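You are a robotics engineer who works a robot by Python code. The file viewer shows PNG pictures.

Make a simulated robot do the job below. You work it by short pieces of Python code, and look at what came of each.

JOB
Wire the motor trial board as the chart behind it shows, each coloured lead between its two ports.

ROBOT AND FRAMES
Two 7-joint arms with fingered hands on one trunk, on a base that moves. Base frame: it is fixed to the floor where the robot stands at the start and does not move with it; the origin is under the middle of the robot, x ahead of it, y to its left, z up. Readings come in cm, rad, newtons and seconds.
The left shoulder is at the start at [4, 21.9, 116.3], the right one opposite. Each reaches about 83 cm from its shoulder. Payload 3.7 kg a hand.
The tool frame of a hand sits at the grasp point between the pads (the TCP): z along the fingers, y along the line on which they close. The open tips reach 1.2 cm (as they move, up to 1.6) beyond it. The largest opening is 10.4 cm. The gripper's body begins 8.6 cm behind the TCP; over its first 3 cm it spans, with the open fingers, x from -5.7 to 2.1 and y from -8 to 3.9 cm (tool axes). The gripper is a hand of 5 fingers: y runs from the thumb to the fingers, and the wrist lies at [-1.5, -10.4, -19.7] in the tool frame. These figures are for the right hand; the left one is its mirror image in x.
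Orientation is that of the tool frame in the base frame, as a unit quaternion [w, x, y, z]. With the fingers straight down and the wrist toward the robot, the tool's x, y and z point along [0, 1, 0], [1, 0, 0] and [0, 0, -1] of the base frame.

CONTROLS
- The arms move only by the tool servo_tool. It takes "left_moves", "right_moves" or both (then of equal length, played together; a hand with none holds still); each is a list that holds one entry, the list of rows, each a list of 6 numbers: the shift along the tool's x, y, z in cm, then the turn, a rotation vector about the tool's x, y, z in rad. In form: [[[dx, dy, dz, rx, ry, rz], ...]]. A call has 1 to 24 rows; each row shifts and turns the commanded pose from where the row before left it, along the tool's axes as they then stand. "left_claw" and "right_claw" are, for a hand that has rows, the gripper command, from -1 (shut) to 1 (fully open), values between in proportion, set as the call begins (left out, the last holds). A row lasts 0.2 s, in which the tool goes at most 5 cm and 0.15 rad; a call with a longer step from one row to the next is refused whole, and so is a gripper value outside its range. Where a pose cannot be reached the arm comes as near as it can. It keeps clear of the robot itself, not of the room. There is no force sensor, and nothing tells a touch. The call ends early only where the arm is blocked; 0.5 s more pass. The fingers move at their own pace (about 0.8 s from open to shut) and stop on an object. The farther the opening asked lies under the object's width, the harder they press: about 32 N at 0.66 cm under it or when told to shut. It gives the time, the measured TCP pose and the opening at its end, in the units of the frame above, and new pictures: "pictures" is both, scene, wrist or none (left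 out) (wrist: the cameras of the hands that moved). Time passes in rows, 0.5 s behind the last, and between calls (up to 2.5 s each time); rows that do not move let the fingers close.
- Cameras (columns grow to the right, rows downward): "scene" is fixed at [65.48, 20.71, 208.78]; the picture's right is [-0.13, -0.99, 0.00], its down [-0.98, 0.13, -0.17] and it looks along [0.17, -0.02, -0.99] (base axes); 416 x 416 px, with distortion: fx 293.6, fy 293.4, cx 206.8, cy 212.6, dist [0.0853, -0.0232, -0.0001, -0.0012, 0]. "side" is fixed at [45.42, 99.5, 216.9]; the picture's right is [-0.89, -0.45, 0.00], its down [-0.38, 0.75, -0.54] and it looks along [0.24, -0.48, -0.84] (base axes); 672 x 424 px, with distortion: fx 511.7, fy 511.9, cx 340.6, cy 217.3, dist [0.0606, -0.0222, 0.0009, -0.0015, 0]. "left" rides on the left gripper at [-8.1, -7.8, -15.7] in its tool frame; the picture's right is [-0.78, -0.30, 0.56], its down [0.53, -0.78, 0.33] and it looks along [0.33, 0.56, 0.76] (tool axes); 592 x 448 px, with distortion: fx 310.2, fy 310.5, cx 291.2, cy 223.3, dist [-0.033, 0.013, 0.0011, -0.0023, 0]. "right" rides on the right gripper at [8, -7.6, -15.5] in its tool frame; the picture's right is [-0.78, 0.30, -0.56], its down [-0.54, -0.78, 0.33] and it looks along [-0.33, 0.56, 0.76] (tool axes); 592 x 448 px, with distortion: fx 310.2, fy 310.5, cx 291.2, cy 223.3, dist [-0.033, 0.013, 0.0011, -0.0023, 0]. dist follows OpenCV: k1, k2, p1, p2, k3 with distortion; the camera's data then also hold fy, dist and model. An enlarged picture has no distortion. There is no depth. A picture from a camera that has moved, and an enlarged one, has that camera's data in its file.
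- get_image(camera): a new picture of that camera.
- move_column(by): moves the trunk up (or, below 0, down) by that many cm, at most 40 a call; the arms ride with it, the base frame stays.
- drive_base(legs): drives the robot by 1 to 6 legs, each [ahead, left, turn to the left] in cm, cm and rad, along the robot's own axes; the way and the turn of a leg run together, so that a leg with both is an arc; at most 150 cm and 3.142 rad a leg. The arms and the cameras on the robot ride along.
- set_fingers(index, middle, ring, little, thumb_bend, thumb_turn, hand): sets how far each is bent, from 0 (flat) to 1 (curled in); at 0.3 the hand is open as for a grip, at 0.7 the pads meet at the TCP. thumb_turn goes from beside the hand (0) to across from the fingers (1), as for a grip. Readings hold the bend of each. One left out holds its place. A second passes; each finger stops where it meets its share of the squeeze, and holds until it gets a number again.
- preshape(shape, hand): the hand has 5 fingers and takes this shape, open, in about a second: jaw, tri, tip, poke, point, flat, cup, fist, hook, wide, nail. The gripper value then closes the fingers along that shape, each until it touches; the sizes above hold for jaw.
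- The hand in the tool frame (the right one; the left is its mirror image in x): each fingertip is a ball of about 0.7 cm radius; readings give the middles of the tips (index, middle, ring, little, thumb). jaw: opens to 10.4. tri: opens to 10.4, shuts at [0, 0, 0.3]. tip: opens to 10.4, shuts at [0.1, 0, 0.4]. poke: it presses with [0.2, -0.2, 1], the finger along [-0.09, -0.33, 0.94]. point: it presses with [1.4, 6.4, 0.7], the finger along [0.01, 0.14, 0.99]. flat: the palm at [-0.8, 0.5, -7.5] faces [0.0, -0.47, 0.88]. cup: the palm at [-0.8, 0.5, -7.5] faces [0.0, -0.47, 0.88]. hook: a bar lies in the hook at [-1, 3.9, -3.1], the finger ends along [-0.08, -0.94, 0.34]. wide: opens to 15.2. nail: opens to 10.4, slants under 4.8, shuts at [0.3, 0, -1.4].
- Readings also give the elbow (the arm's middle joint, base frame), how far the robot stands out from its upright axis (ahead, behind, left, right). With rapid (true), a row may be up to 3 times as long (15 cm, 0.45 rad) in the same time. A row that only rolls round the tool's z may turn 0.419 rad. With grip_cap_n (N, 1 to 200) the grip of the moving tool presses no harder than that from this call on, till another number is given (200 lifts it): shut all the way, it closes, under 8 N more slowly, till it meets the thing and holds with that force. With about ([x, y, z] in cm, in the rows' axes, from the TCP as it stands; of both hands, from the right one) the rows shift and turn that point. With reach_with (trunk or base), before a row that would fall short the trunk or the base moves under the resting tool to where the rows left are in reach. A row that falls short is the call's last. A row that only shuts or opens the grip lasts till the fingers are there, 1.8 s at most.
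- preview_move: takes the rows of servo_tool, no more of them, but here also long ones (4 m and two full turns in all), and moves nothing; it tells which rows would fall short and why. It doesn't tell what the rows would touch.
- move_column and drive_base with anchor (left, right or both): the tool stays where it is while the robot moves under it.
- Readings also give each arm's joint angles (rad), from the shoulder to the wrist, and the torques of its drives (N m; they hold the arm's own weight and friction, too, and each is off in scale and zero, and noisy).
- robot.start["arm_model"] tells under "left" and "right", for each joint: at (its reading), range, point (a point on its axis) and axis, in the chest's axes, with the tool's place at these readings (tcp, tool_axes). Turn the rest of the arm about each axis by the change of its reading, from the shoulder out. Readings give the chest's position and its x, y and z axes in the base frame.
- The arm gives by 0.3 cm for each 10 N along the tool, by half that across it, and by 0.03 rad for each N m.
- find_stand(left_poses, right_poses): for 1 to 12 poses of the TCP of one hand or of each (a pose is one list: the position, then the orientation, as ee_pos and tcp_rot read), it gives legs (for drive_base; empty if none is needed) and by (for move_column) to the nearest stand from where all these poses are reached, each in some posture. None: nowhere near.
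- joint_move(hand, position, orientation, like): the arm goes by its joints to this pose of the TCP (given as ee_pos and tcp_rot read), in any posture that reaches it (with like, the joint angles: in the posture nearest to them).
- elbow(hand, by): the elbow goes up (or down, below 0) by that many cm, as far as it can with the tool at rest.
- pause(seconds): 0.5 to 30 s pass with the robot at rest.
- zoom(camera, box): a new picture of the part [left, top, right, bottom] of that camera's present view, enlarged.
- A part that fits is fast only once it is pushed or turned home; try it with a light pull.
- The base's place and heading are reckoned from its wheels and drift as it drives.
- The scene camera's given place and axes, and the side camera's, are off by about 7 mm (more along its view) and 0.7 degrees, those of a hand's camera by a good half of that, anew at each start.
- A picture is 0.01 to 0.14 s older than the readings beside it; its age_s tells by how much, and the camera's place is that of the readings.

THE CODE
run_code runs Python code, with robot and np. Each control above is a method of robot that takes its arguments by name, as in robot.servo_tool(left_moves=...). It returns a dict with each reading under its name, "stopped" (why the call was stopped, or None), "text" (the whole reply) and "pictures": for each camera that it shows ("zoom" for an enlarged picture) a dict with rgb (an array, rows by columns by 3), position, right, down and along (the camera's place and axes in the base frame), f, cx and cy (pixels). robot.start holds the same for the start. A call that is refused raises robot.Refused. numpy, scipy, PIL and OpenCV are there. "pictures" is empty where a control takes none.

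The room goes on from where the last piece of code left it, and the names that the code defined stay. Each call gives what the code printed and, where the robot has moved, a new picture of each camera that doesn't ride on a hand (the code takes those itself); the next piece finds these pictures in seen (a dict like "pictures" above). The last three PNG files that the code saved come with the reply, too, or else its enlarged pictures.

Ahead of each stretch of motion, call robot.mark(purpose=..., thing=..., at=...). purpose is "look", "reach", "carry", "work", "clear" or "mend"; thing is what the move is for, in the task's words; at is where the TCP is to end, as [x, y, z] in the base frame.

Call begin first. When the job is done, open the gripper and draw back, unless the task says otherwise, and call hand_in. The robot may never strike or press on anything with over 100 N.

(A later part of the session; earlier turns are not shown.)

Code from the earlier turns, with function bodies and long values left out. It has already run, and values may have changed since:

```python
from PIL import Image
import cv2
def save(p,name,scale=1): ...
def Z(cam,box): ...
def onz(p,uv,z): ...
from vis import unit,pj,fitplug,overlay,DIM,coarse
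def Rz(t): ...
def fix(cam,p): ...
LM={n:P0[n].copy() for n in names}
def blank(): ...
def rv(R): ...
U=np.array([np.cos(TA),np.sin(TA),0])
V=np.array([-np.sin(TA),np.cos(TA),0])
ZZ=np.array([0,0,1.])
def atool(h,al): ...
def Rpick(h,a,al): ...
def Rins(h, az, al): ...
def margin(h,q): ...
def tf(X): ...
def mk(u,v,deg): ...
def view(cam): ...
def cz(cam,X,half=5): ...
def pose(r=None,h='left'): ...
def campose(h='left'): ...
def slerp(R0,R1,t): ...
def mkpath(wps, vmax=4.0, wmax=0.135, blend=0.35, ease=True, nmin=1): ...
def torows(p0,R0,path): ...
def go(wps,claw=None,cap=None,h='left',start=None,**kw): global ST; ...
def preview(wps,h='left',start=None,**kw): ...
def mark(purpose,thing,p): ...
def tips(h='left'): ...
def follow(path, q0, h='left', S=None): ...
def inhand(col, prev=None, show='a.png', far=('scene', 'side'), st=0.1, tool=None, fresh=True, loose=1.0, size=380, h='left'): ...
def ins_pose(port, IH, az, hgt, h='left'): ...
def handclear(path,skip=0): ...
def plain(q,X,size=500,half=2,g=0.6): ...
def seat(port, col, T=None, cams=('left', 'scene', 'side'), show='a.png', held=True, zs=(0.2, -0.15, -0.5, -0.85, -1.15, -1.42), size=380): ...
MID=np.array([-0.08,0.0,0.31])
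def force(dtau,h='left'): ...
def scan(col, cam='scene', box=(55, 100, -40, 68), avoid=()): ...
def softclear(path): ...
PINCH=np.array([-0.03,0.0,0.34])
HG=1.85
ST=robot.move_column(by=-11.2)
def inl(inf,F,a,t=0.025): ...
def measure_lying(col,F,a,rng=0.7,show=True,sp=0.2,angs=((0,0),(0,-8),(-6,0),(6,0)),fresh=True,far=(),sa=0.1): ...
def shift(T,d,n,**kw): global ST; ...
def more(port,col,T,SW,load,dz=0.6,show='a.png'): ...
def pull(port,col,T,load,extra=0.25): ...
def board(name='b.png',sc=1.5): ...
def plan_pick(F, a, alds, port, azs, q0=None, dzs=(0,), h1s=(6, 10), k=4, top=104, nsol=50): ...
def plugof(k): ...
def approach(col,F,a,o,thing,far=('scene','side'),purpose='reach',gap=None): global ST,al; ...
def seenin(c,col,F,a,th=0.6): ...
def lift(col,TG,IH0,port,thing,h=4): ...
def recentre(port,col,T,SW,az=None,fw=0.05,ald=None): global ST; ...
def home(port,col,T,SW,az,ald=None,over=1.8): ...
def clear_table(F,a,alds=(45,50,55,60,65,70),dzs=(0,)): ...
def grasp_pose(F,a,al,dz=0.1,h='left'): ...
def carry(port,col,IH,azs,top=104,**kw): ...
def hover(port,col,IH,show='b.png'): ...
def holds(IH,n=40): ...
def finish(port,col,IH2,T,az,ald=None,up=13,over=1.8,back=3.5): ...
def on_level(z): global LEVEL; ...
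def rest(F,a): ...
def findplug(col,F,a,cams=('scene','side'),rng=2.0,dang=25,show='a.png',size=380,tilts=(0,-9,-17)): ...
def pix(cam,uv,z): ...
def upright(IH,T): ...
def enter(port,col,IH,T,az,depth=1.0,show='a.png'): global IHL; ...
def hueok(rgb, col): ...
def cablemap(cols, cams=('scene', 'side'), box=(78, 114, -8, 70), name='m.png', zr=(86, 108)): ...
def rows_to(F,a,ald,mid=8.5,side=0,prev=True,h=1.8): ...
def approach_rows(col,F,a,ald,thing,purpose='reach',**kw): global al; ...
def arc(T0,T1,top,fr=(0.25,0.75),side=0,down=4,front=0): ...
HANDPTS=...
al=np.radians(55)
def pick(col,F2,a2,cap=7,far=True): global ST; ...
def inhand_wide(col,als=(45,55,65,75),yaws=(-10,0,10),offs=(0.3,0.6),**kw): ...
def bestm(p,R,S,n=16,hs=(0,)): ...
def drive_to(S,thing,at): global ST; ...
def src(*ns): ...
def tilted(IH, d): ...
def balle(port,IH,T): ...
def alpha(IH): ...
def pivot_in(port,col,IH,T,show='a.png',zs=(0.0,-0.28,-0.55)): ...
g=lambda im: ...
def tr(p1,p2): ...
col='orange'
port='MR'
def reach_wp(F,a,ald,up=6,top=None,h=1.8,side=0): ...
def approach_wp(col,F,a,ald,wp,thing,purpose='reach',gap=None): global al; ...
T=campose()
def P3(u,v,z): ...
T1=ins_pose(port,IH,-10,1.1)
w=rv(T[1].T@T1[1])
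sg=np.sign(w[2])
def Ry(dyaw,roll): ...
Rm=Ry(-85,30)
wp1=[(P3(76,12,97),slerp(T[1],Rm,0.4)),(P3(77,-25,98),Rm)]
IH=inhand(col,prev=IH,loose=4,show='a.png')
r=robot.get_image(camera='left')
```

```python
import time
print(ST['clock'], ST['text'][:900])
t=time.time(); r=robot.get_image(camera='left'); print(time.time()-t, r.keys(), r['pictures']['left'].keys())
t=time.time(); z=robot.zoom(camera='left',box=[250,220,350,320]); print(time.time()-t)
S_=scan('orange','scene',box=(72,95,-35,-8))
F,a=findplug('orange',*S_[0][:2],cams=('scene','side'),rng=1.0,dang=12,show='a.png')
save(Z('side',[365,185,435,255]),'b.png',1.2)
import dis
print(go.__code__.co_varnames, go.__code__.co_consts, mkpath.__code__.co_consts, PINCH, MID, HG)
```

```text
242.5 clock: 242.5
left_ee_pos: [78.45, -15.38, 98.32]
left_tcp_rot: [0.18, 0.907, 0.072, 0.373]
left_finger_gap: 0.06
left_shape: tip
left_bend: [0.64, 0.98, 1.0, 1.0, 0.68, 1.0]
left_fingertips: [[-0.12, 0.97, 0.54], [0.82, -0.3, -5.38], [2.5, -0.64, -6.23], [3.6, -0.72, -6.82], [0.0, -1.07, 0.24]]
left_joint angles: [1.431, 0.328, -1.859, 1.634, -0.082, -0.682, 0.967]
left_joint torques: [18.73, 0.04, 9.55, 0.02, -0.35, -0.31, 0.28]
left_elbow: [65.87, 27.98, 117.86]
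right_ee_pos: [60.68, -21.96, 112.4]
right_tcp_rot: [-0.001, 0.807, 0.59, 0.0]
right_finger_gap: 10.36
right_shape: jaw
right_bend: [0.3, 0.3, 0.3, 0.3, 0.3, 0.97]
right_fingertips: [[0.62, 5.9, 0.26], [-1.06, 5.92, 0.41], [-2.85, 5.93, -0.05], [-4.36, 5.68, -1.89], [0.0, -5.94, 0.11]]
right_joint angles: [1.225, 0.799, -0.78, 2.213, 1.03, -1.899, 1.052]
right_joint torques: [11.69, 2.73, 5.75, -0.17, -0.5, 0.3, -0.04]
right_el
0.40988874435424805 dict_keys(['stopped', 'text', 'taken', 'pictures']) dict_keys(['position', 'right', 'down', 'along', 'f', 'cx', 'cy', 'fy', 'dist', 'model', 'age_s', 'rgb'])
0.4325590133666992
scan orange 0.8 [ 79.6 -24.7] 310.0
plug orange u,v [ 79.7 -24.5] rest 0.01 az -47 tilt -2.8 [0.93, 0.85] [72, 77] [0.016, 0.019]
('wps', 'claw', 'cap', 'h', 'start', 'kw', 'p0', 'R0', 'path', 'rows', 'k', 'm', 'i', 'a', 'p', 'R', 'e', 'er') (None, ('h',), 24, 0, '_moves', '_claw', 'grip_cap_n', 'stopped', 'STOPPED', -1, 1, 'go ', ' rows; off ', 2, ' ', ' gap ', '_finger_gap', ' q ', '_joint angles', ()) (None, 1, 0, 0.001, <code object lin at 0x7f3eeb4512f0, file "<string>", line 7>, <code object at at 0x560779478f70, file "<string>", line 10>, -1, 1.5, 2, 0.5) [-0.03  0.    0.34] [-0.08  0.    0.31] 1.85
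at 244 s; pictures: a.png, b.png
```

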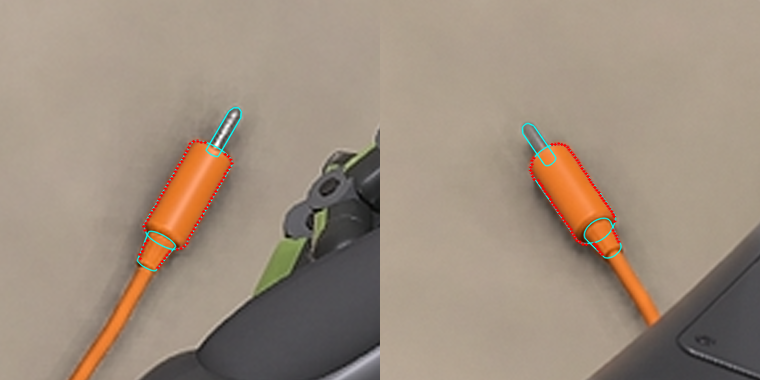

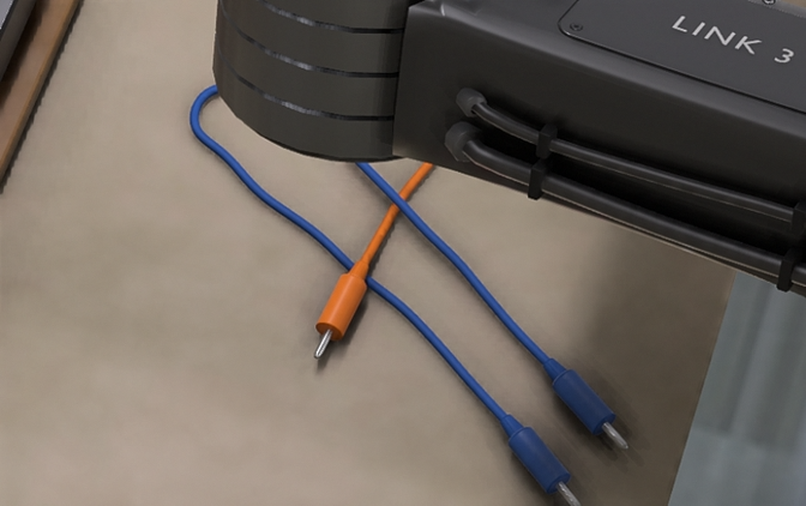

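```python
S_=scan('orange','side',box=(62,80,10,28))
F,a=findplug('orange',*S_[0][:2],cams=('side',),rng=1.0,dang=12,show='b.png')
a=unit(a+[0,0,-0.13]); F[2]-=rest(F,a)
wp,ok,qe=reach_wp(F,a,48,up=0,top=101)
assert ok
F2,a2,inf=approach_wp(col,F,a,48,wp,'orange lead, first plug',purpose='mend',gap=2.2)
```

```text
scan orange 0.74 [69.6 13.5] 90.0
scan orange 0.5 [69.6 11.6] 90.0
plug orange u,v [69.8 13.4] rest 0.00 az 84 tilt -0.3 [0.9] [92] [0.011]
48 15 0.0 [ 1.47  0.38 -2.19  1.97  0.88 -1.9   1.83] mg 0.11 soft 12.7 hard 1.2 every row is in reach
go 14 rows; off [0.11 0.05 0.12] [-0.2 -0.1 -0.3] gap 2.18 q [1.54, 0.39, -2.19, 2.02, 0.92, -1.91, 1.84]
lying orange 0.75 moved [-0.04  0.02 -0.14] turn -1.1 tilt -1.9 rest 0.00 score 160 [119, 95] [0.008, 0.022] in tool [-1.27 -0.13  1.76]
at 247 s; pictures: scene, side, b.png, a.png
```

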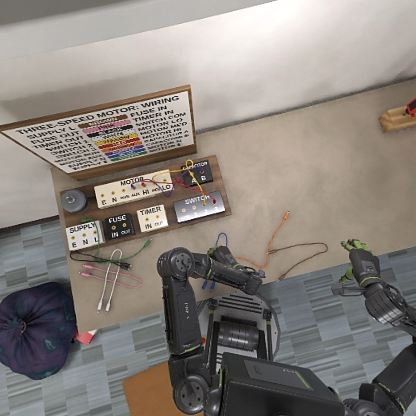

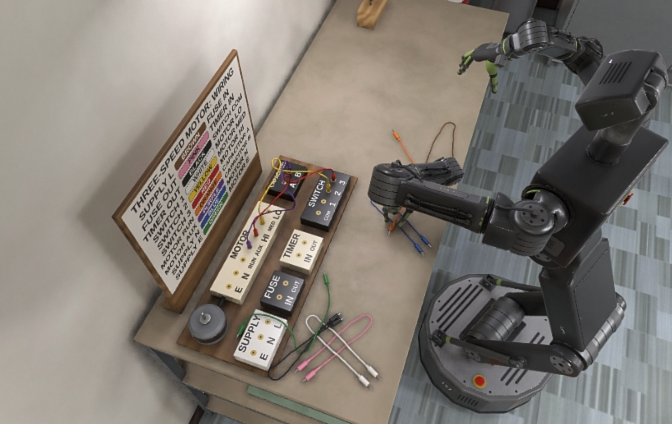

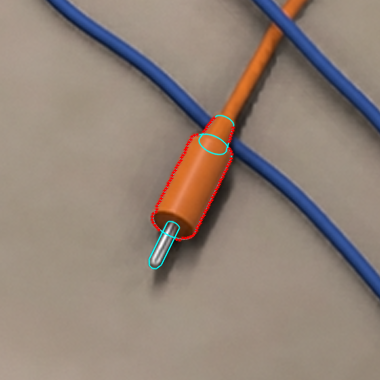

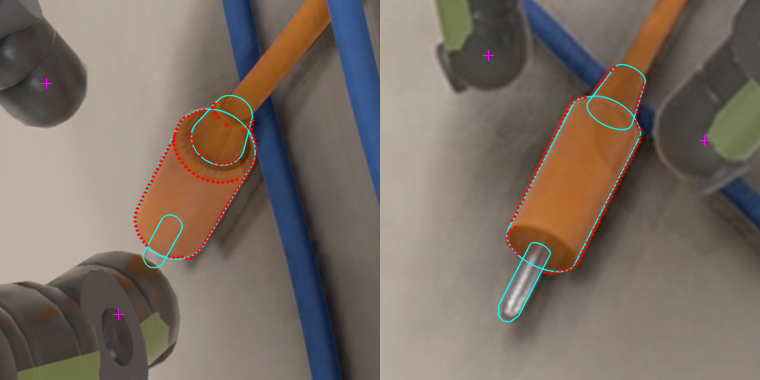

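```python
def pick(col,F2,a2,cap=7,far=True,show='a.png'):
    global ST
    R=Rpick('left',a2,al); G=F2-HG*a2; zt=min(F2[2],F2[2]-2.76*a2[2]); G[2]=max(G[2]-0.15,zt-0.02); pg=G-R@PINCH; tq=np.array(ST['left_joint torques'])
    T=campose(); go([(pg+[0,0,max(0.9,min(1.2,T[0][2]-pg[2]-0.3))],R),(pg,R)] if np.linalg.norm((pg-T[0])[:2])>0.35 else [(pg,R)],start=T,vmax=0.8,blend=0.2)
    for it in range(2):
        fo=force(np.array(ST['left_joint torques'])-tq)
        F3,a3,inf=measure_lying(col,F2,a2,rng=0.4,show=False,sp=0.12,angs=((0,0),),sa=0.05,far=[c for c in('side','scene') if far and seenin(c,col,F2,a2,0.4)][:1]); T=campose()
        e=T[0]+T[1]@PINCH-(F3-HG*a3); n=unit(ZZ-a3*a3[2]); print('touch',fo,'tips over axis %.2f side %.2f along %.2f'%(e@n,e@T[1][:,1],e@a3),tips())
        if it or e@n<0.12 or fo[2]>3.5 or inf['score']<35: break
        shift(T,[0,0,-min(0.35,e@n)],1)
    rows=[[0.]*6]
    if fo[2]>6: rows=[[float(x) for x in T[1].T@(ZZ*(fo[2]-4)/35)]+[0.,0.,0.]]+rows
    ST=robot.servo_tool(left_moves=[rows],left_claw=-1,grip_cap_n=cap)
    print('shut',ST['left_finger_gap'],ST['left_bend'],tips(),force(np.array(ST['left_joint torques'])-tq),ST['clock'])
    IH=inhand(col,prev=(T[1].T@(F3-T[0]),T[1].T@a3),loose=4,show=show); return campose(),IH
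def go2(wps,start,rapid=False,**kw):
    global ST
    path=mkpath([start]+list(wps),**kw); rows=torows(*start,path); assert len(rows)<=24,len(rows)
    ST=robot.servo_tool(left_moves=[rows],**(dict(rapid=True) if rapid else {}))
    if ST['stopped']: print('STOPPED',ST['stopped'])
    print('go2',len(rows),'rows; off',(pose()[0]-path[-1][0]).round(2),'gap',ST['left_finger_gap'],'clock',ST['clock'],'q',np.round(ST['left_joint angles'],2),tips())
al=np.radians(43)
TG,IH=pick(col,F2,a2,cap=6)
T=TG
for az in (-20,-10,0,10):
    T1=ins_pose(port,IH,az,1.1); b=T[1]@IH[1]
    wp=[(T[0]+[0,0,2],T[1]),(T[0]+9*unit(b*[1,1,0])+3*U+[0,0,7],slerp(T[1],T1[1],0.15)),(P3(90,37,102),slerp(T[1],T1[1],0.6)),(T1[0]+[0,0,9]+1*U,slerp(T[1],T1[1],0.95)),(T1[0]+[0,0,3],T1[1]),T1]
    path=mkpath([T]+wp,vmax=4.8,wmax=0.147); print(az,len(path),round(np.degrees(np.linalg.norm(rv(T[1].T@T1[1])))),'soft %.1f'%softclear(path[:-4]),preview(wp+[ins_pose(port,IH,az,-2.9)],start=T)['text'].split('\n')[0][:150])
```

```text
go 4 rows; off [ 0.27 -0.03  0.32] [ 0.4 -0.2  0.4] gap 2.2 q [1.48, 0.32, -2.22, 1.92, 0.92, -1.94, 1.8]
lying orange 0.86 moved [-0.02  0.04  0.09] turn 0.5 tilt -1.6 rest 0.10 score 152 [94, 94] [0.007, 0.022] in tool [-0.03 -0.11  0.45]
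touch [ 0.  -1.   6.2] tips over axis 0.07 side 0.11 along -0.08 (array([0.04, 1.7 , 0.43]), array([ 0.11, -1.9 ,  0.31]))
shut 0.02 [0.61, 0.93, 0.95, 0.96, 0.69, 1.0] (array([-0.04,  1.16,  0.56]), array([ 0.03, -1.09,  0.35])) [ 2.7 -1.7  7.9] 249.6
inhand al 41.2 yaw 3.9 h 2.04 off -0.11 y -0.07 tip [2.19 0.3  3.13] T [-0.03  0.01 -0.01] ['left', 'side'] [55, 58] [0.013, 0.015] [0.07 0.06 0.08 0.01 0.02]
-20 17 113 soft 5.1 every row is in reach
-10 17 119 soft 5.1 every row is in reach
0 18 125 soft 5.2 every row is in reach
10 19 131 soft 5.2 every row is in reach
at 250 s; pictures: scene, side, a.png
```

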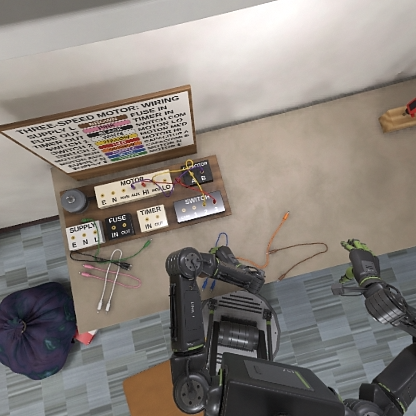

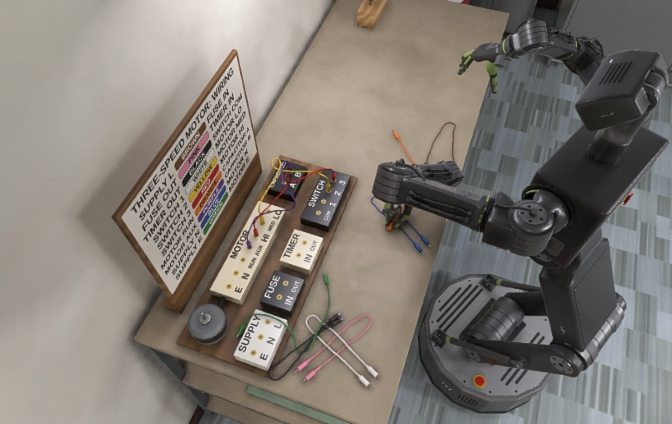

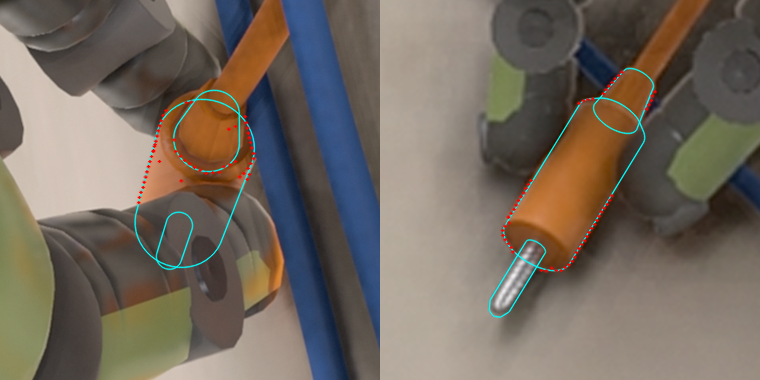

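```python
az=-15; T1=ins_pose(port,IH,az,1.0)
wp=[(T[0]+[0,0,2],T[1]),(T[0]+9*unit(b*[1,1,0])+3*U+[0,0,7],slerp(T[1],T1[1],0.15)),(P3(90,37,102),slerp(T[1],T1[1],0.6)),(T1[0]+[0,0,9]+1*U+1*V,slerp(T[1],T1[1],0.95)),(T1[0]+[0,0,3],T1[1]),T1]
mark('carry','orange lead, first plug to MOTOR RUN',T1[0]); go2(wp,T,vmax=4.8,wmax=0.147)
T,IH2=hover(port,col,IH); print(inl(IH2[2],IH2[0],IH2[1]))
if holds(IH2) and inl(IH2[2],IH2[0],IH2[1])>60 and alpha(IH2)<60:
    finish(port,col,IH2,T,az,ald=46 if alpha(IH2)>50 else None,up=13)
```

```text
go2 17 rows; off [-0.17  0.26 -0.74] gap 0.09 clock 253.7 q [ 1.58  1.12 -2.06  1.2   0.76 -0.88  2.62] (array([-0.06,  1.15,  0.52]), array([ 0.07, -1.08,  0.31]))
locate ['SN', 'SL'] corr [-0.01  0.11  0.12] sd [0.04 0.07 0.07] res 0.3
inhand al 48.5 yaw 1.1 h 1.94 off -0.38 y -0.05 tip [2.27 0.15 2.93] T [0.02 0.01 0.01] ['left', 'scene', 'side'] [88, 53, 84] [0.012, 0.021, 0.023] [0.04 0.05 0.04 0.01 0.02]
aim MR tip-port u -0.38 v 0.10 z 0.32  lean u -8.4 v -0.8
153
go 2 rows; off [-0.08 -0.03  0.16] [-0.5 -0.1  0. ] gap 0.09 q [1.49, 1.16, -1.99, 1.29, 0.48, -0.89, 2.87]
locate ['SN', 'SL'] corr [0.03 0.02 0.03] sd [0.04 0.07 0.07] res 0.4
inhand al 47.7 yaw 1.7 h 2.00 off -0.41 y -0.01 tip [2.26 0.23 3.02] T [0.01 0.   0.  ] ['left', 'scene', 'side'] [87, 74, 92] [0.012, 0.025, 0.017] [0.03 0.03 0.03 0.01 0.01]
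aim MR tip-port u 0.00 v -0.07 z 0.36  lean u 1.0 v -0.0
go 3 rows; off [0.11 0.1  0.14] [-0.  -0.   0.1] gap 0.09 q [1.47, 1.15, -1.99, 1.27, 0.47, -0.88, 2.89]
locate ['SN'] corr [-0.06 -0.01  0.01] sd [0.05 0.08 0.07] res 0.1
seat MR orange gap 1.05 tip u -0.00 v 0.08 lean u -0.2 v 1.3 score 115 [79, 69, 96] [0.016, 0.043, 0.034] sd 0.03
locate: no marks
seat MR orange gap 0.70 tip u -0.05 v 0.02 lean u -1.1 v 2.3 score 177 [83, 61, 95] [0.009, 0.017, 0.013] sd 0.03
force [-4.  -1.2  6.6] pinch rel plug: fw -0.40 side -0.10 up 0.28
locate: no marks
seat MR orange gap 0.71 tip u -0.06 v 0.04 lean u -2.5 v 0.5 score 221 [111, 89, 118] [0.009, 0.042, 0.016] sd 0.02
open pinch rel plug: fw -0.08 side 0.01 up 0.00
locate: no marks
seat MR orange gap 0.07 tip u -0.06 v 0.00 lean u -2.3 v -1.2 score 158 [84, 59, 83] [0.008, 0.03, 0.015] sd 0.03
force [-3.6 -0.6 20.3] load 1.18 pinch rel plug: fw -0.20 side -0.06 up -0.27
locate: no marks
seat MR orange gap 0.08 tip u -0.01 v -0.06 lean u -3.1 v -0.8 score 111 [80, 59, 79] [0.012, 0.098, 0.031] sd 0.03
done ['CB', 'MA', 'MH', 'MM', 'MR', 'W2', 'W3']
at 264 s; pictures: scene, side, b.png, a.png
```

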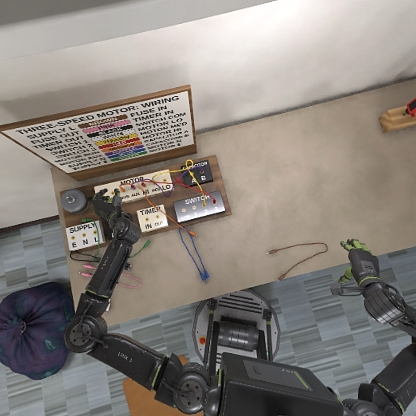

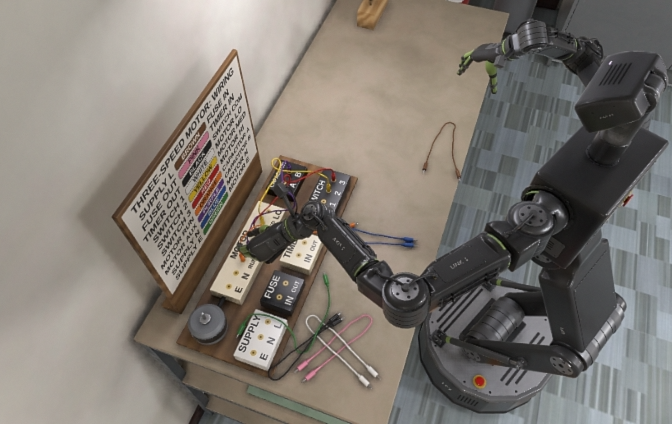

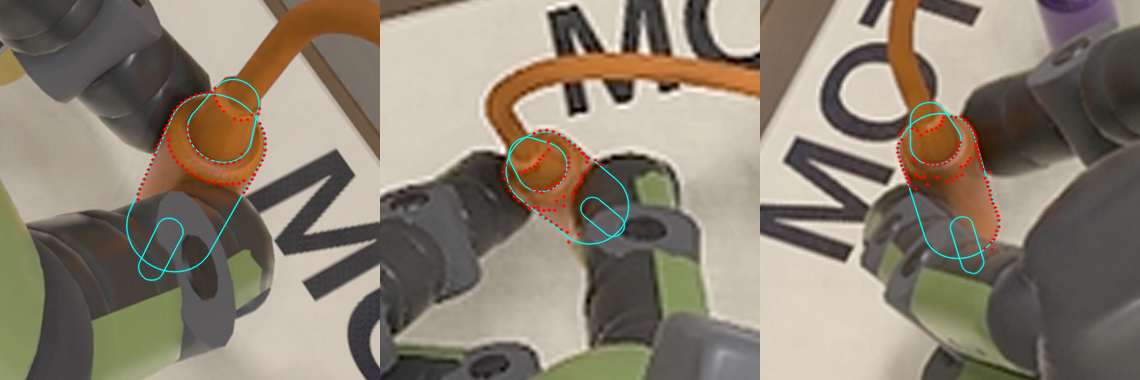

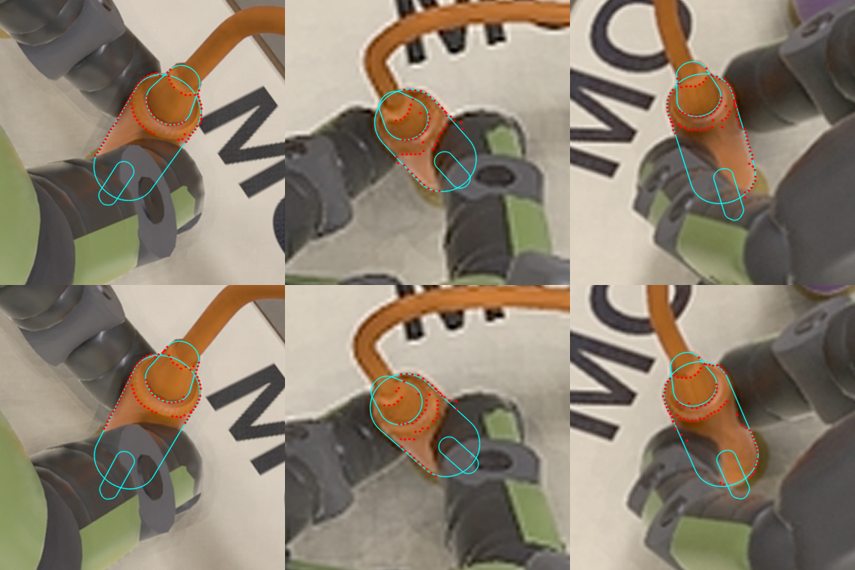

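```python
SW=seat('MR','orange',cams=('left','scene','side'),held=False,zs=(-1.0,-1.4),show='c.png')
save(Z('scene',[110,150,250,290]),'a.png',2.2); save(Z('side',[300,170,430,270]),'b.png',1.6)
```

```text
seat MR orange gap -0.08 tip u 0.02 v -0.02 lean u -1.1 v -0.6 score 122 [86, 105] [0.022, 0.016] sd 0.05
at 264 s; pictures: c.png, a.png, b.png
```

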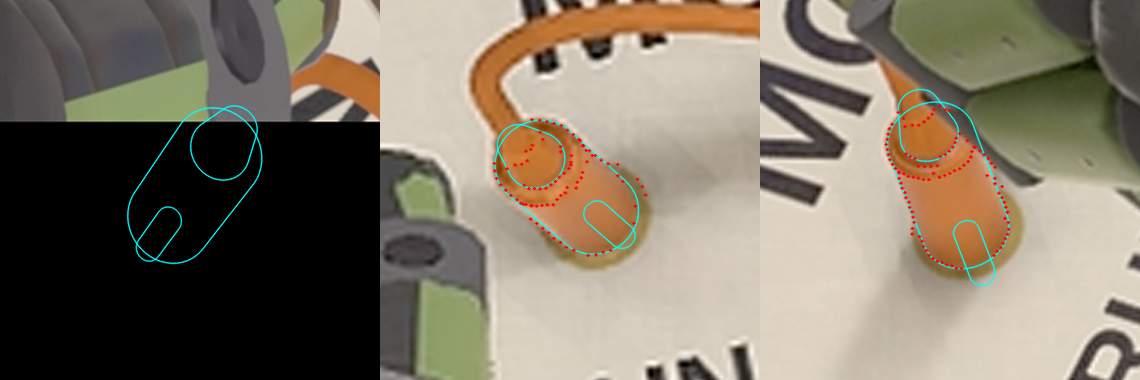

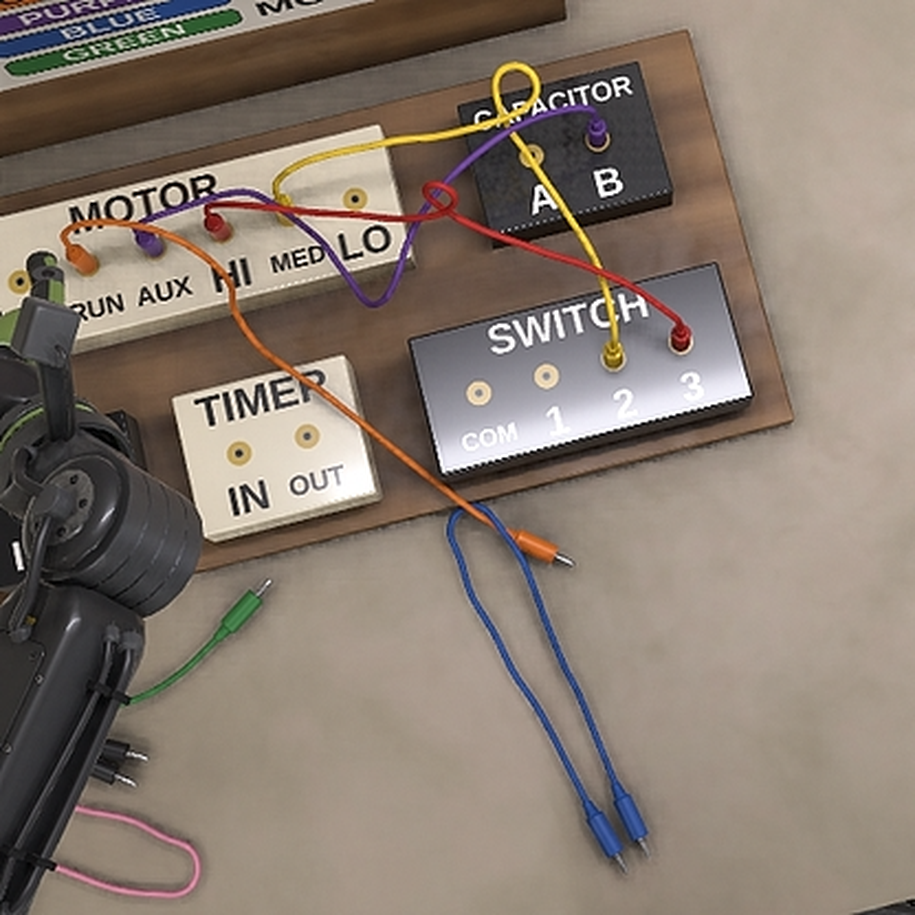

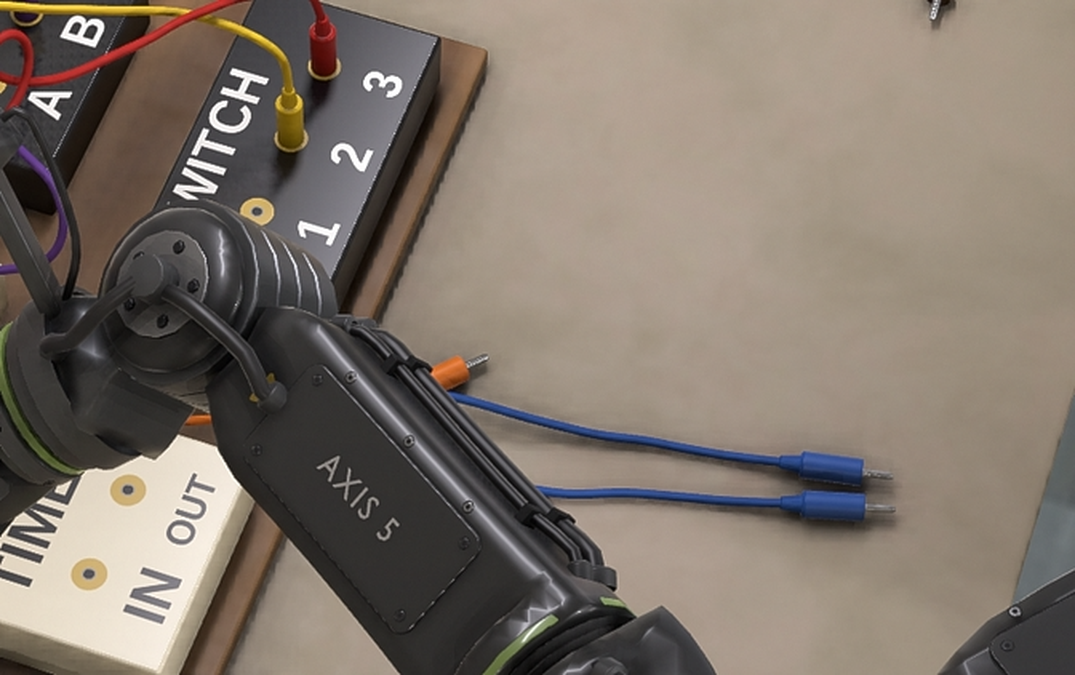

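```python
z=Z('scene',[160,205,220,265]); Image.fromarray(g(cv2.resize(z['rgb'],None,fx=2.4,fy=2.4,interpolation=cv2.INTER_CUBIC))).save('a.png')
save(robot.get_image(camera='left')['pictures']['left'],'b.png',1.5)
S_=scan('orange','scene',box=(72,86,5,22))
F,a=findplug('orange',*S_[0][:2],cams=('scene','side'),rng=1.0,dang=12,show='c.png')
```

```text
scan orange 0.77 [80.6 14.7] 230.0
plug orange u,v [80.7 14.9] rest -0.00 az -129 tilt -0.0 [0.8, 0.4] [61] [0.008]
at 264 s; pictures: a.png, b.png, c.png
```

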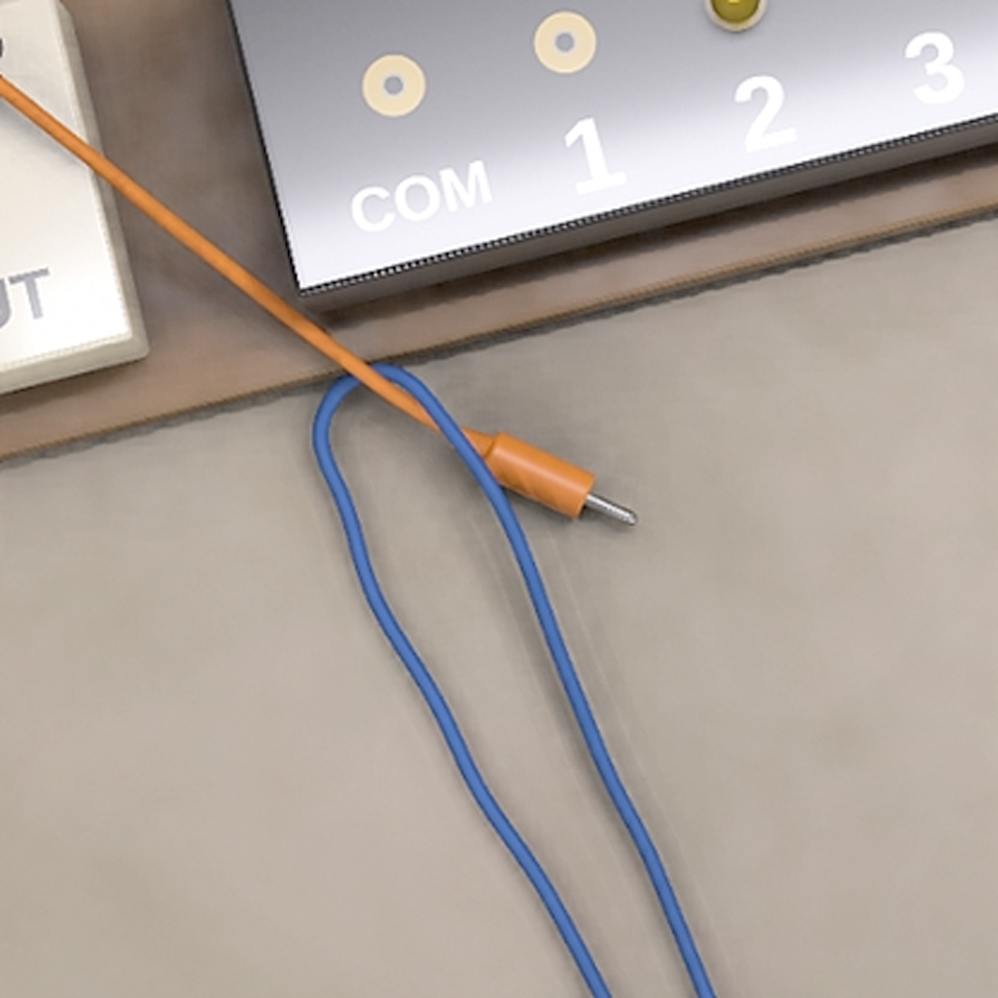

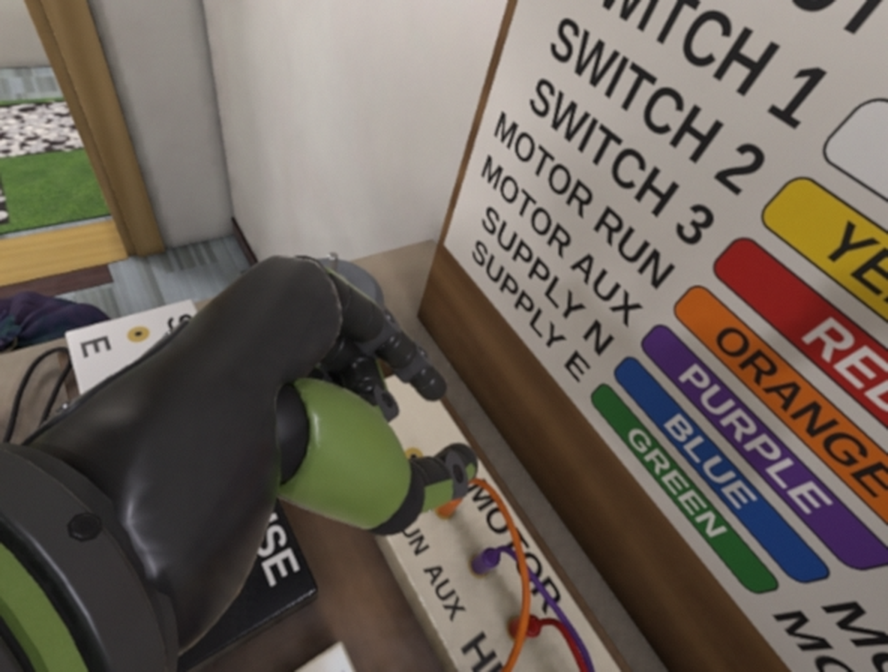

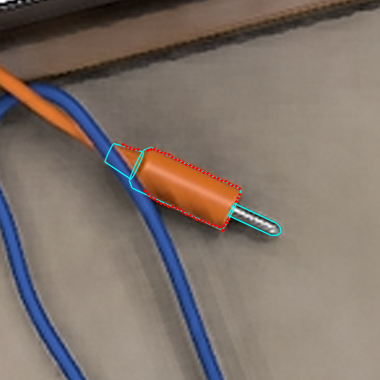

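```python
zf=fix('scene',z)
for nm,pts in (('BR',[(400,375),(480,470),(520,540),(550,640),(590,740),(650,860)]),('BL',[(325,450),(360,570),(420,680),(470,780),(540,870)])):
    print(nm,[tf(onz(zf,np.array(p)/2.4,86.3)).round(1).tolist() for p in pts])
print([ (tf(s[0]).round(1)) for s in scan('blue','scene',box=(54,68,0,18))])
T=campose()
def Rdown(azd,tilt=0): return Rins('left',np.radians(azd),np.radians(tilt))
for azd in (30,45,65):
    R=Rdown(azd,0.01)
    def at(u,v,h): return (P3(u,v,85.9+0.7+h)-R@np.array([0,0,0.4]),R)
    m=(P3(85,30,107),slerp(T[1],R,0.55))
    wp=[m,at(77.3,17.6,6),at(77.3,17.6,0.1),at(76,4,0.1)]
    path=mkpath([T]+wp); qs,e=follow(path,ST['left_joint angles']); print(azd,len(path),round(e,3),qs[-1].round(2),'mg %.2f soft %.1f'%(margin('left',qs[-1]),softclear(path[2:])),preview(wp,start=T)['text'].split('\n')[0][:150])
    for Fe,ae in ((P3(79,9,86.5),mk(0,0,-112)[1] if False else Rz(np.radians(-112))@U),(F,a)):
        pg,Rg=grasp_pose(Fe,ae,np.radians(50),dz=0); p2=mkpath([wp[-1],at(76,4,5),(pg+[0,0,4],Rg),(pg,Rg)]); q2,e2=follow(p2,qs[-1]); print('    then pick',len(p2),round(e2,3),q2[-1].round(2),'mg %.2f soft %.1f hard %.1f'%(margin('left',q2[-1]),softclear(p2),handclear(p2,1).min()))
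blank()
```

```text
BR [[84.8, 18.6], [82.0, 17.3], [80.0, 16.7], [77.4, 16.6], [74.8, 16.2], [71.6, 15.5]]
BL [[83.4, 20.9], [80.3, 20.7], [77.3, 19.9], [74.6, 19.3], [72.0, 18.2]]
scan blue 0.9 [62.4 14. ] 190.0
scan blue 0.83 [62.  15.6] 200.0
scan blue 0.46 [66.9 14.4] 0.0
[array([62.4, 14. ]), array([62. , 15.6]), array([66.9, 14.4])]
30 16 0.16 [ 1.62  0.06 -2.54  0.87  2.33 -1.62  2.97] mg 0.03 soft 4.6 left hand would fall short: row 9, 10, 11, 13, 14, 15, 16 (row 9: the arm would meet the robot's body; short by 2.9 cm and 0.07 rad; another posture o
    then pick 11 0.131 [ 1.35  0.55 -2.01  0.62  2.53 -1.8   2.89] mg 0.11 soft 0.6 hard 0.0
    then pick 10 0.131 [ 1.36  0.39 -2.54  0.31  2.75 -1.98  2.41] mg 0.03 soft -1.3 hard -1.6
45 17 0.21 [ 1.3  -0.12 -2.54  0.1   2.38 -1.98  2.97] mg 0.03 soft 3.8 left hand would fall short: row 9, 10, 11, 12, 14, 15, 16, 17 (row 9: the arm would meet the robot's body; short by 0.6 cm and 0.017 rad; another post
    then pick 10 0.232 [ 1.36  0.55 -2.06  0.62  2.57 -1.79  2.87] mg 0.13 soft 0.7 hard 0.0
    then pick 9 0.209 [ 1.36  0.39 -2.54  0.31  2.75 -1.98  2.41] mg 0.03 soft -1.3 hard -1.6
65 18 0.32 [ 1.3  -0.02 -2.54  0.06  2.55 -1.98  2.97] mg 0.03 soft 3.3 left hand would fall short: row 10, 11, 12, 13, 15, 16, 17, 18 (row 10: the arm would meet the robot's body; short by 0.4 cm and 0.017 rad; another po
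    then pick 9 0.338 [ 1.22  0.29 -2.33  0.06  2.83 -1.98  2.69] mg 0.03 soft 0.9 hard 0.0
    then pick 9 0.328 [ 1.36  0.39 -2.54  0.31  2.75 -1.98  2.41] mg 0.03 soft -1.3 hard -1.6
at 264 s; pictures: scene, side, z.png
```

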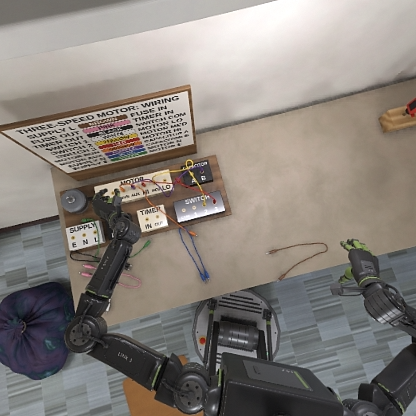

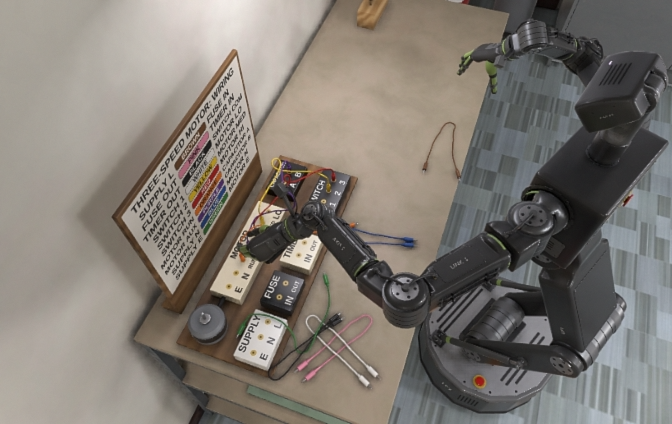

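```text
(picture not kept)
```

```python
for Fe,azp in ((P3(80,9,86.5),-95),(P3(79,9,86.5),-112),(F,-129)):
    ae=Rz(np.radians(azp))@U; print('--',azp); clear_table(Fe,ae,alds=(45,52,60),dzs=(0,-10))
O=plan_pick(P3(79,9,86.5),Rz(np.radians(-112))@U,(48,55),'CA',(-15,0,15),dzs=(0,),h1s=(6,10),k=4,top=104,nsol=50)
blank()
```

```text
-- -95
45 [0.4] cam [90.2 28.4] 92.9 [np.float64(0.41), np.float64(0.41)]
52 [0.7] cam [90.1 27.5] 95.1 [np.float64(0.4), np.float64(0.4)]
60 [1.] cam [90.  26.1] 97.4 [np.float64(0.46), np.float64(0.36)]
-- -112
45 [-0.1] cam [94.4 24.5] 92.9 [np.float64(0.15), np.float64(0.16)]
52 [0.2] cam [94.1 23.7] 95.1 [np.float64(0.26), np.float64(0.22)]
60 [0.6] cam [93.6 22.5] 97.4 [np.float64(0.28), np.float64(0.21)]
-- -129
45 [-1.8] cam [100.   25.2] 92.9 [-1, -1]
52 [-1.2] cam [99.4 24.5] 95.1 [-1, -1]
60 [-0.6] cam [98.6 23.5] 97.4 [np.float64(0.11), np.float64(0.08)]
17.4 al 48 dz 0 h1 10 [1.5, 0.7, -1.9, 0.9, -0.6, 1.9, -0.1] L=59 rot=267 dev=18.4 sink=0.3 hc=4.1 ac=12.1 mg=0.14 over=0 top=108 soft=-0.4 
     -> az 0 [1.4, 0.2, -2.2, 0.5, -2.2, 1.3, -0.1] e=0 mg=0.4 ac=3.8 n=20
17.4 al 55 dz 0 h1 10 [1.6, 0.7, -2.1, 0.9, -0.6, 1.8, -0.0] L=59 rot=269 dev=18.1 sink=0.5 hc=3.4 ac=12.3 mg=0.21 over=0 top=107 soft=-0.7 
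     -> az 0 [1.4, 0.2, -2.2, 0.6, -2.3, 1.3, 0.1] e=0 mg=0.36 ac=3.8 n=20
18.2 al 48 dz 0 h1 10 [1.4, 0.7, -1.7, 0.9, -0.8, 1.9, 0.0] L=60 rot=266 dev=19.4 sink=0 hc=4.9 ac=12.9 mg=0.08 over=0 top=109 soft=0.5 
     -> az 0 [1.4, 0.2, -2.2, 0.5, -2.2, 1.3, -0.1] e=0 mg=0.4 ac=3.8 n=20
19.3 al 55 dz 0 h1 10 [1.4, 0.7, -1.6, 0.9, -0.9, 1.9, 0.1] L=62 rot=266 dev=20.2 sink=0 hc=5.6 ac=14.1 mg=0.08 over=0 top=111 soft=0.9 
     -> az 0 [1.4, 0.2, -2.2, 0.6, -2.3, 1.3, 0.0] e=0 mg=0.37 ac=3.8 n=20
at 264 s; pictures: z.png
```

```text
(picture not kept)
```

```python
ae=Rz(np.radians(-120))@U
for A in (50,-50):
    R=Rpick('left',ae,np.radians(A)); print(A,'x',R[:,0].round(2),'z',R[:,2].round(2),'a tool',(R.T@ae).round(2),atool('left',np.radians(A)).round(2))
    I=(MID+1.8*atool('left',np.radians(A)),atool('left',np.radians(A))); p_,R=ins_pose('CA',I,0,1.0); print('  ins x',R[:,0].round(2),'z',R[:,2].round(2),(R@I[1]).round(2),(p_-LM['CA']).round(2), Rins('left',0,np.radians(A))[:,0].round(2))
clear_table(P3(78,10,86.5),ae,alds=(-48,-52,-56),dzs=(0,))
T=campose()
for azd in (-90,-105):
    R=Rdown(azd,32)
    def at(u,v,h): return (P3(u,v,85.9+0.7+h)-R@np.array([0,0,0.35]),R)
    m=(P3(84,32,106),slerp(T[1],R,0.55))
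    wp=[m,at(77.5,19,7),at(77.5,18.2,2.5),at(77.5,18.2,0.1),at(73.5,2.5,0.1)]
    path=mkpath([T]+wp); qs,e=follow(path,ST['left_joint angles']); print(azd,len(path),round(e,3),qs[-1].round(2),'mg %.2f soft %.1f hard %.1f'%(margin('left',qs[-1]),softclear(path[2:]),handclear(path[2:],1).min()),preview(wp,start=T)['text'].split('\n')[0][:150])
blank()
```

```text
50 x [-0.3  -0.71  0.64] z [-0.25 -0.59 -0.77] a tool [ 0.77 -0.    0.64] [0.77 0.   0.64]
  ins x [-0.64 -0.08 -0.77] z [ 0.76  0.09 -0.64] [-0.  0. -1.] [-0.29 -0.04  4.36] [-0.64 -0.08 -0.77]
-50 x [ 0.3   0.71 -0.64] z [-0.25 -0.59 -0.77] a tool [-0.77  0.    0.64] [-0.77  0.    0.64]
  ins x [-0.64 -0.08  0.77] z [-0.76 -0.09 -0.64] [-0.  0. -1.] [0.18 0.02 4.48] [0.64 0.08 0.77]
-48 [0.4] cam [74.2 20.4] 105.3 [np.float64(0.89)]
-52 [0.7] cam [73.5 19.2] 105.6 [np.float64(0.84)]
-56 [0.9] cam [72.9 18.1] 105.9 [np.float64(0.72)]
-90 17 0.0 [ 0.97  1.02 -1.6   2.12  0.15 -0.97  2.2 ] mg 0.39 soft 6.9 hard 1.4 every row is in reach
-105 19 0.0 [ 0.82  1.07 -1.38  2.04  0.37 -0.69  1.75] mg 0.47 soft 6.1 hard 1.4 every row is in reach
at 264 s; pictures: scene, side, z.png
```

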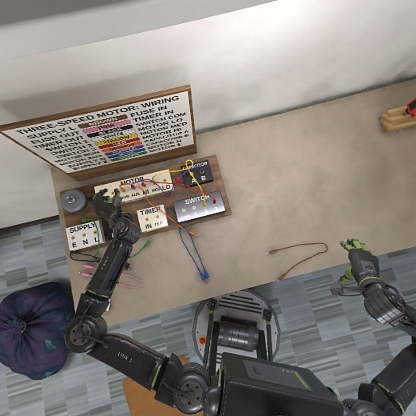

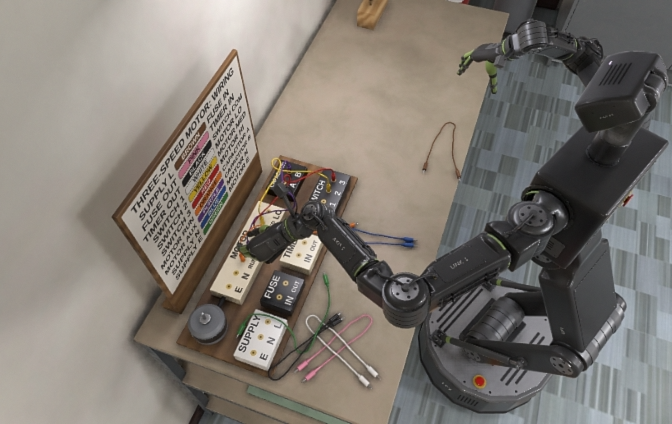

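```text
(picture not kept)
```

```python
R=Rdown(-105,32); m=(P3(84,32,106),slerp(T[1],R,0.55))
wp=[m,at(77.5,19,7),at(77.5,18.2,2.5),at(77.5,18.2,0.6)]
mark('mend','slide the blue loop off the orange plug',wp[-1][0]); go(wp,start=T,claw=-1,cap=5)
tq=np.array(ST['left_joint torques']); T=campose(); print(tf(T[0]+T[1]@np.array([0,0,0.35])).round(2),(T[0]+T[1]@np.array([0,0,0.35]))[2].round(2),tips())
view('left'); Image.fromarray(np.hstack([plain(cz(c,P3(78.5,17,86.5),7),P3(78.5,17,86.5),size=450,half=7,g=0.8) for c in('left','scene','side')])).save('a.png')
```

```text
go 15 rows; off [ 0.33 -0.06  0.13] [ 0.4  0.1 -0. ] gap 0.01 q [1.08, 1.47, -1.71, 1.94, 0.86, -0.22, 1.28]
[77.74 17.91] 87.13 (array([-0.26,  0.33,  0.44]), array([ 0.03, -0.72,  0.34]))
at 267 s; pictures: scene, side, a.png
```

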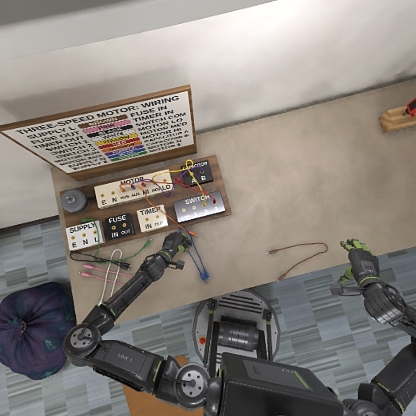

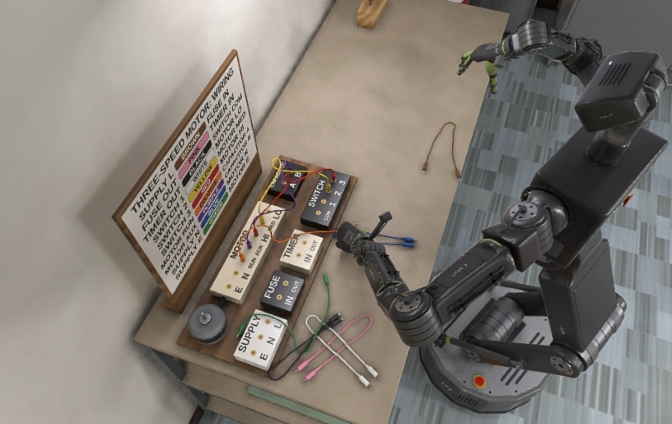

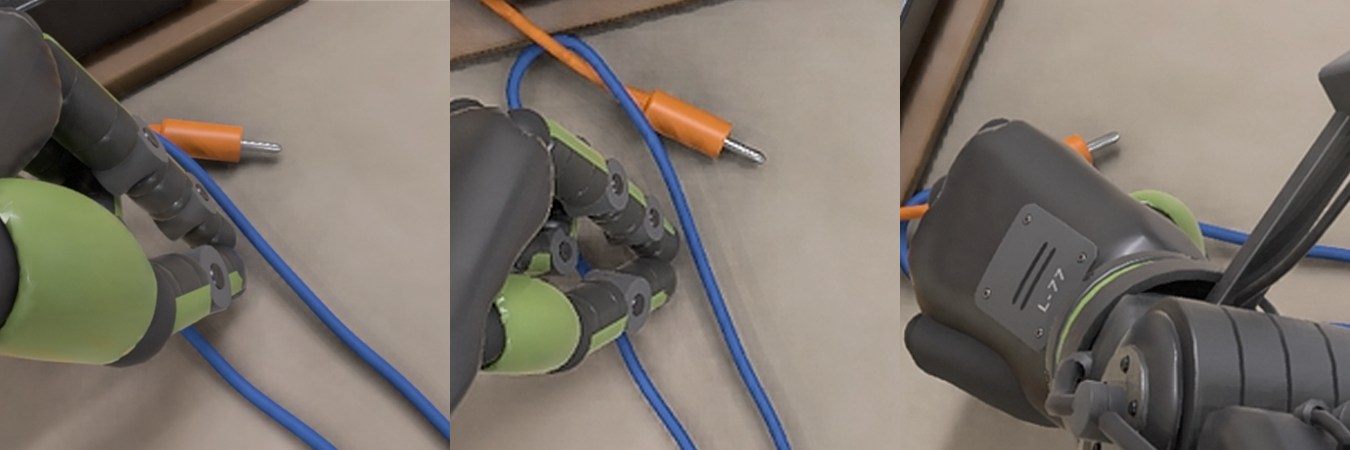

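```python
wp=[at(77.5,17.9,0.02),at(76.5,12,0.02),at(73.5,2.5,0.02)]
mark('mend','slide the blue loop off the orange plug',wp[-1][0]); go(wp,start=campose(),vmax=2.0,blend=0.1)
print(force(np.array(ST['left_joint torques'])-tq))
view('left'); Image.fromarray(np.hstack([plain(cz(c,P3(77,9,86.5),13),P3(77,9,86.5),size=520,half=13,g=0.8) for c in('left','scene','side')])).save('a.png')
```

```text
go 10 rows; off [-0.08  0.32  0.37] [-0.2 -0.2  0.1] gap 0.01 q [0.95, 1.1, -1.54, 2.07, 0.32, -0.66, 1.86]
[0.8 0.5 3.1]
at 272 s; pictures: scene, side, a.png
```

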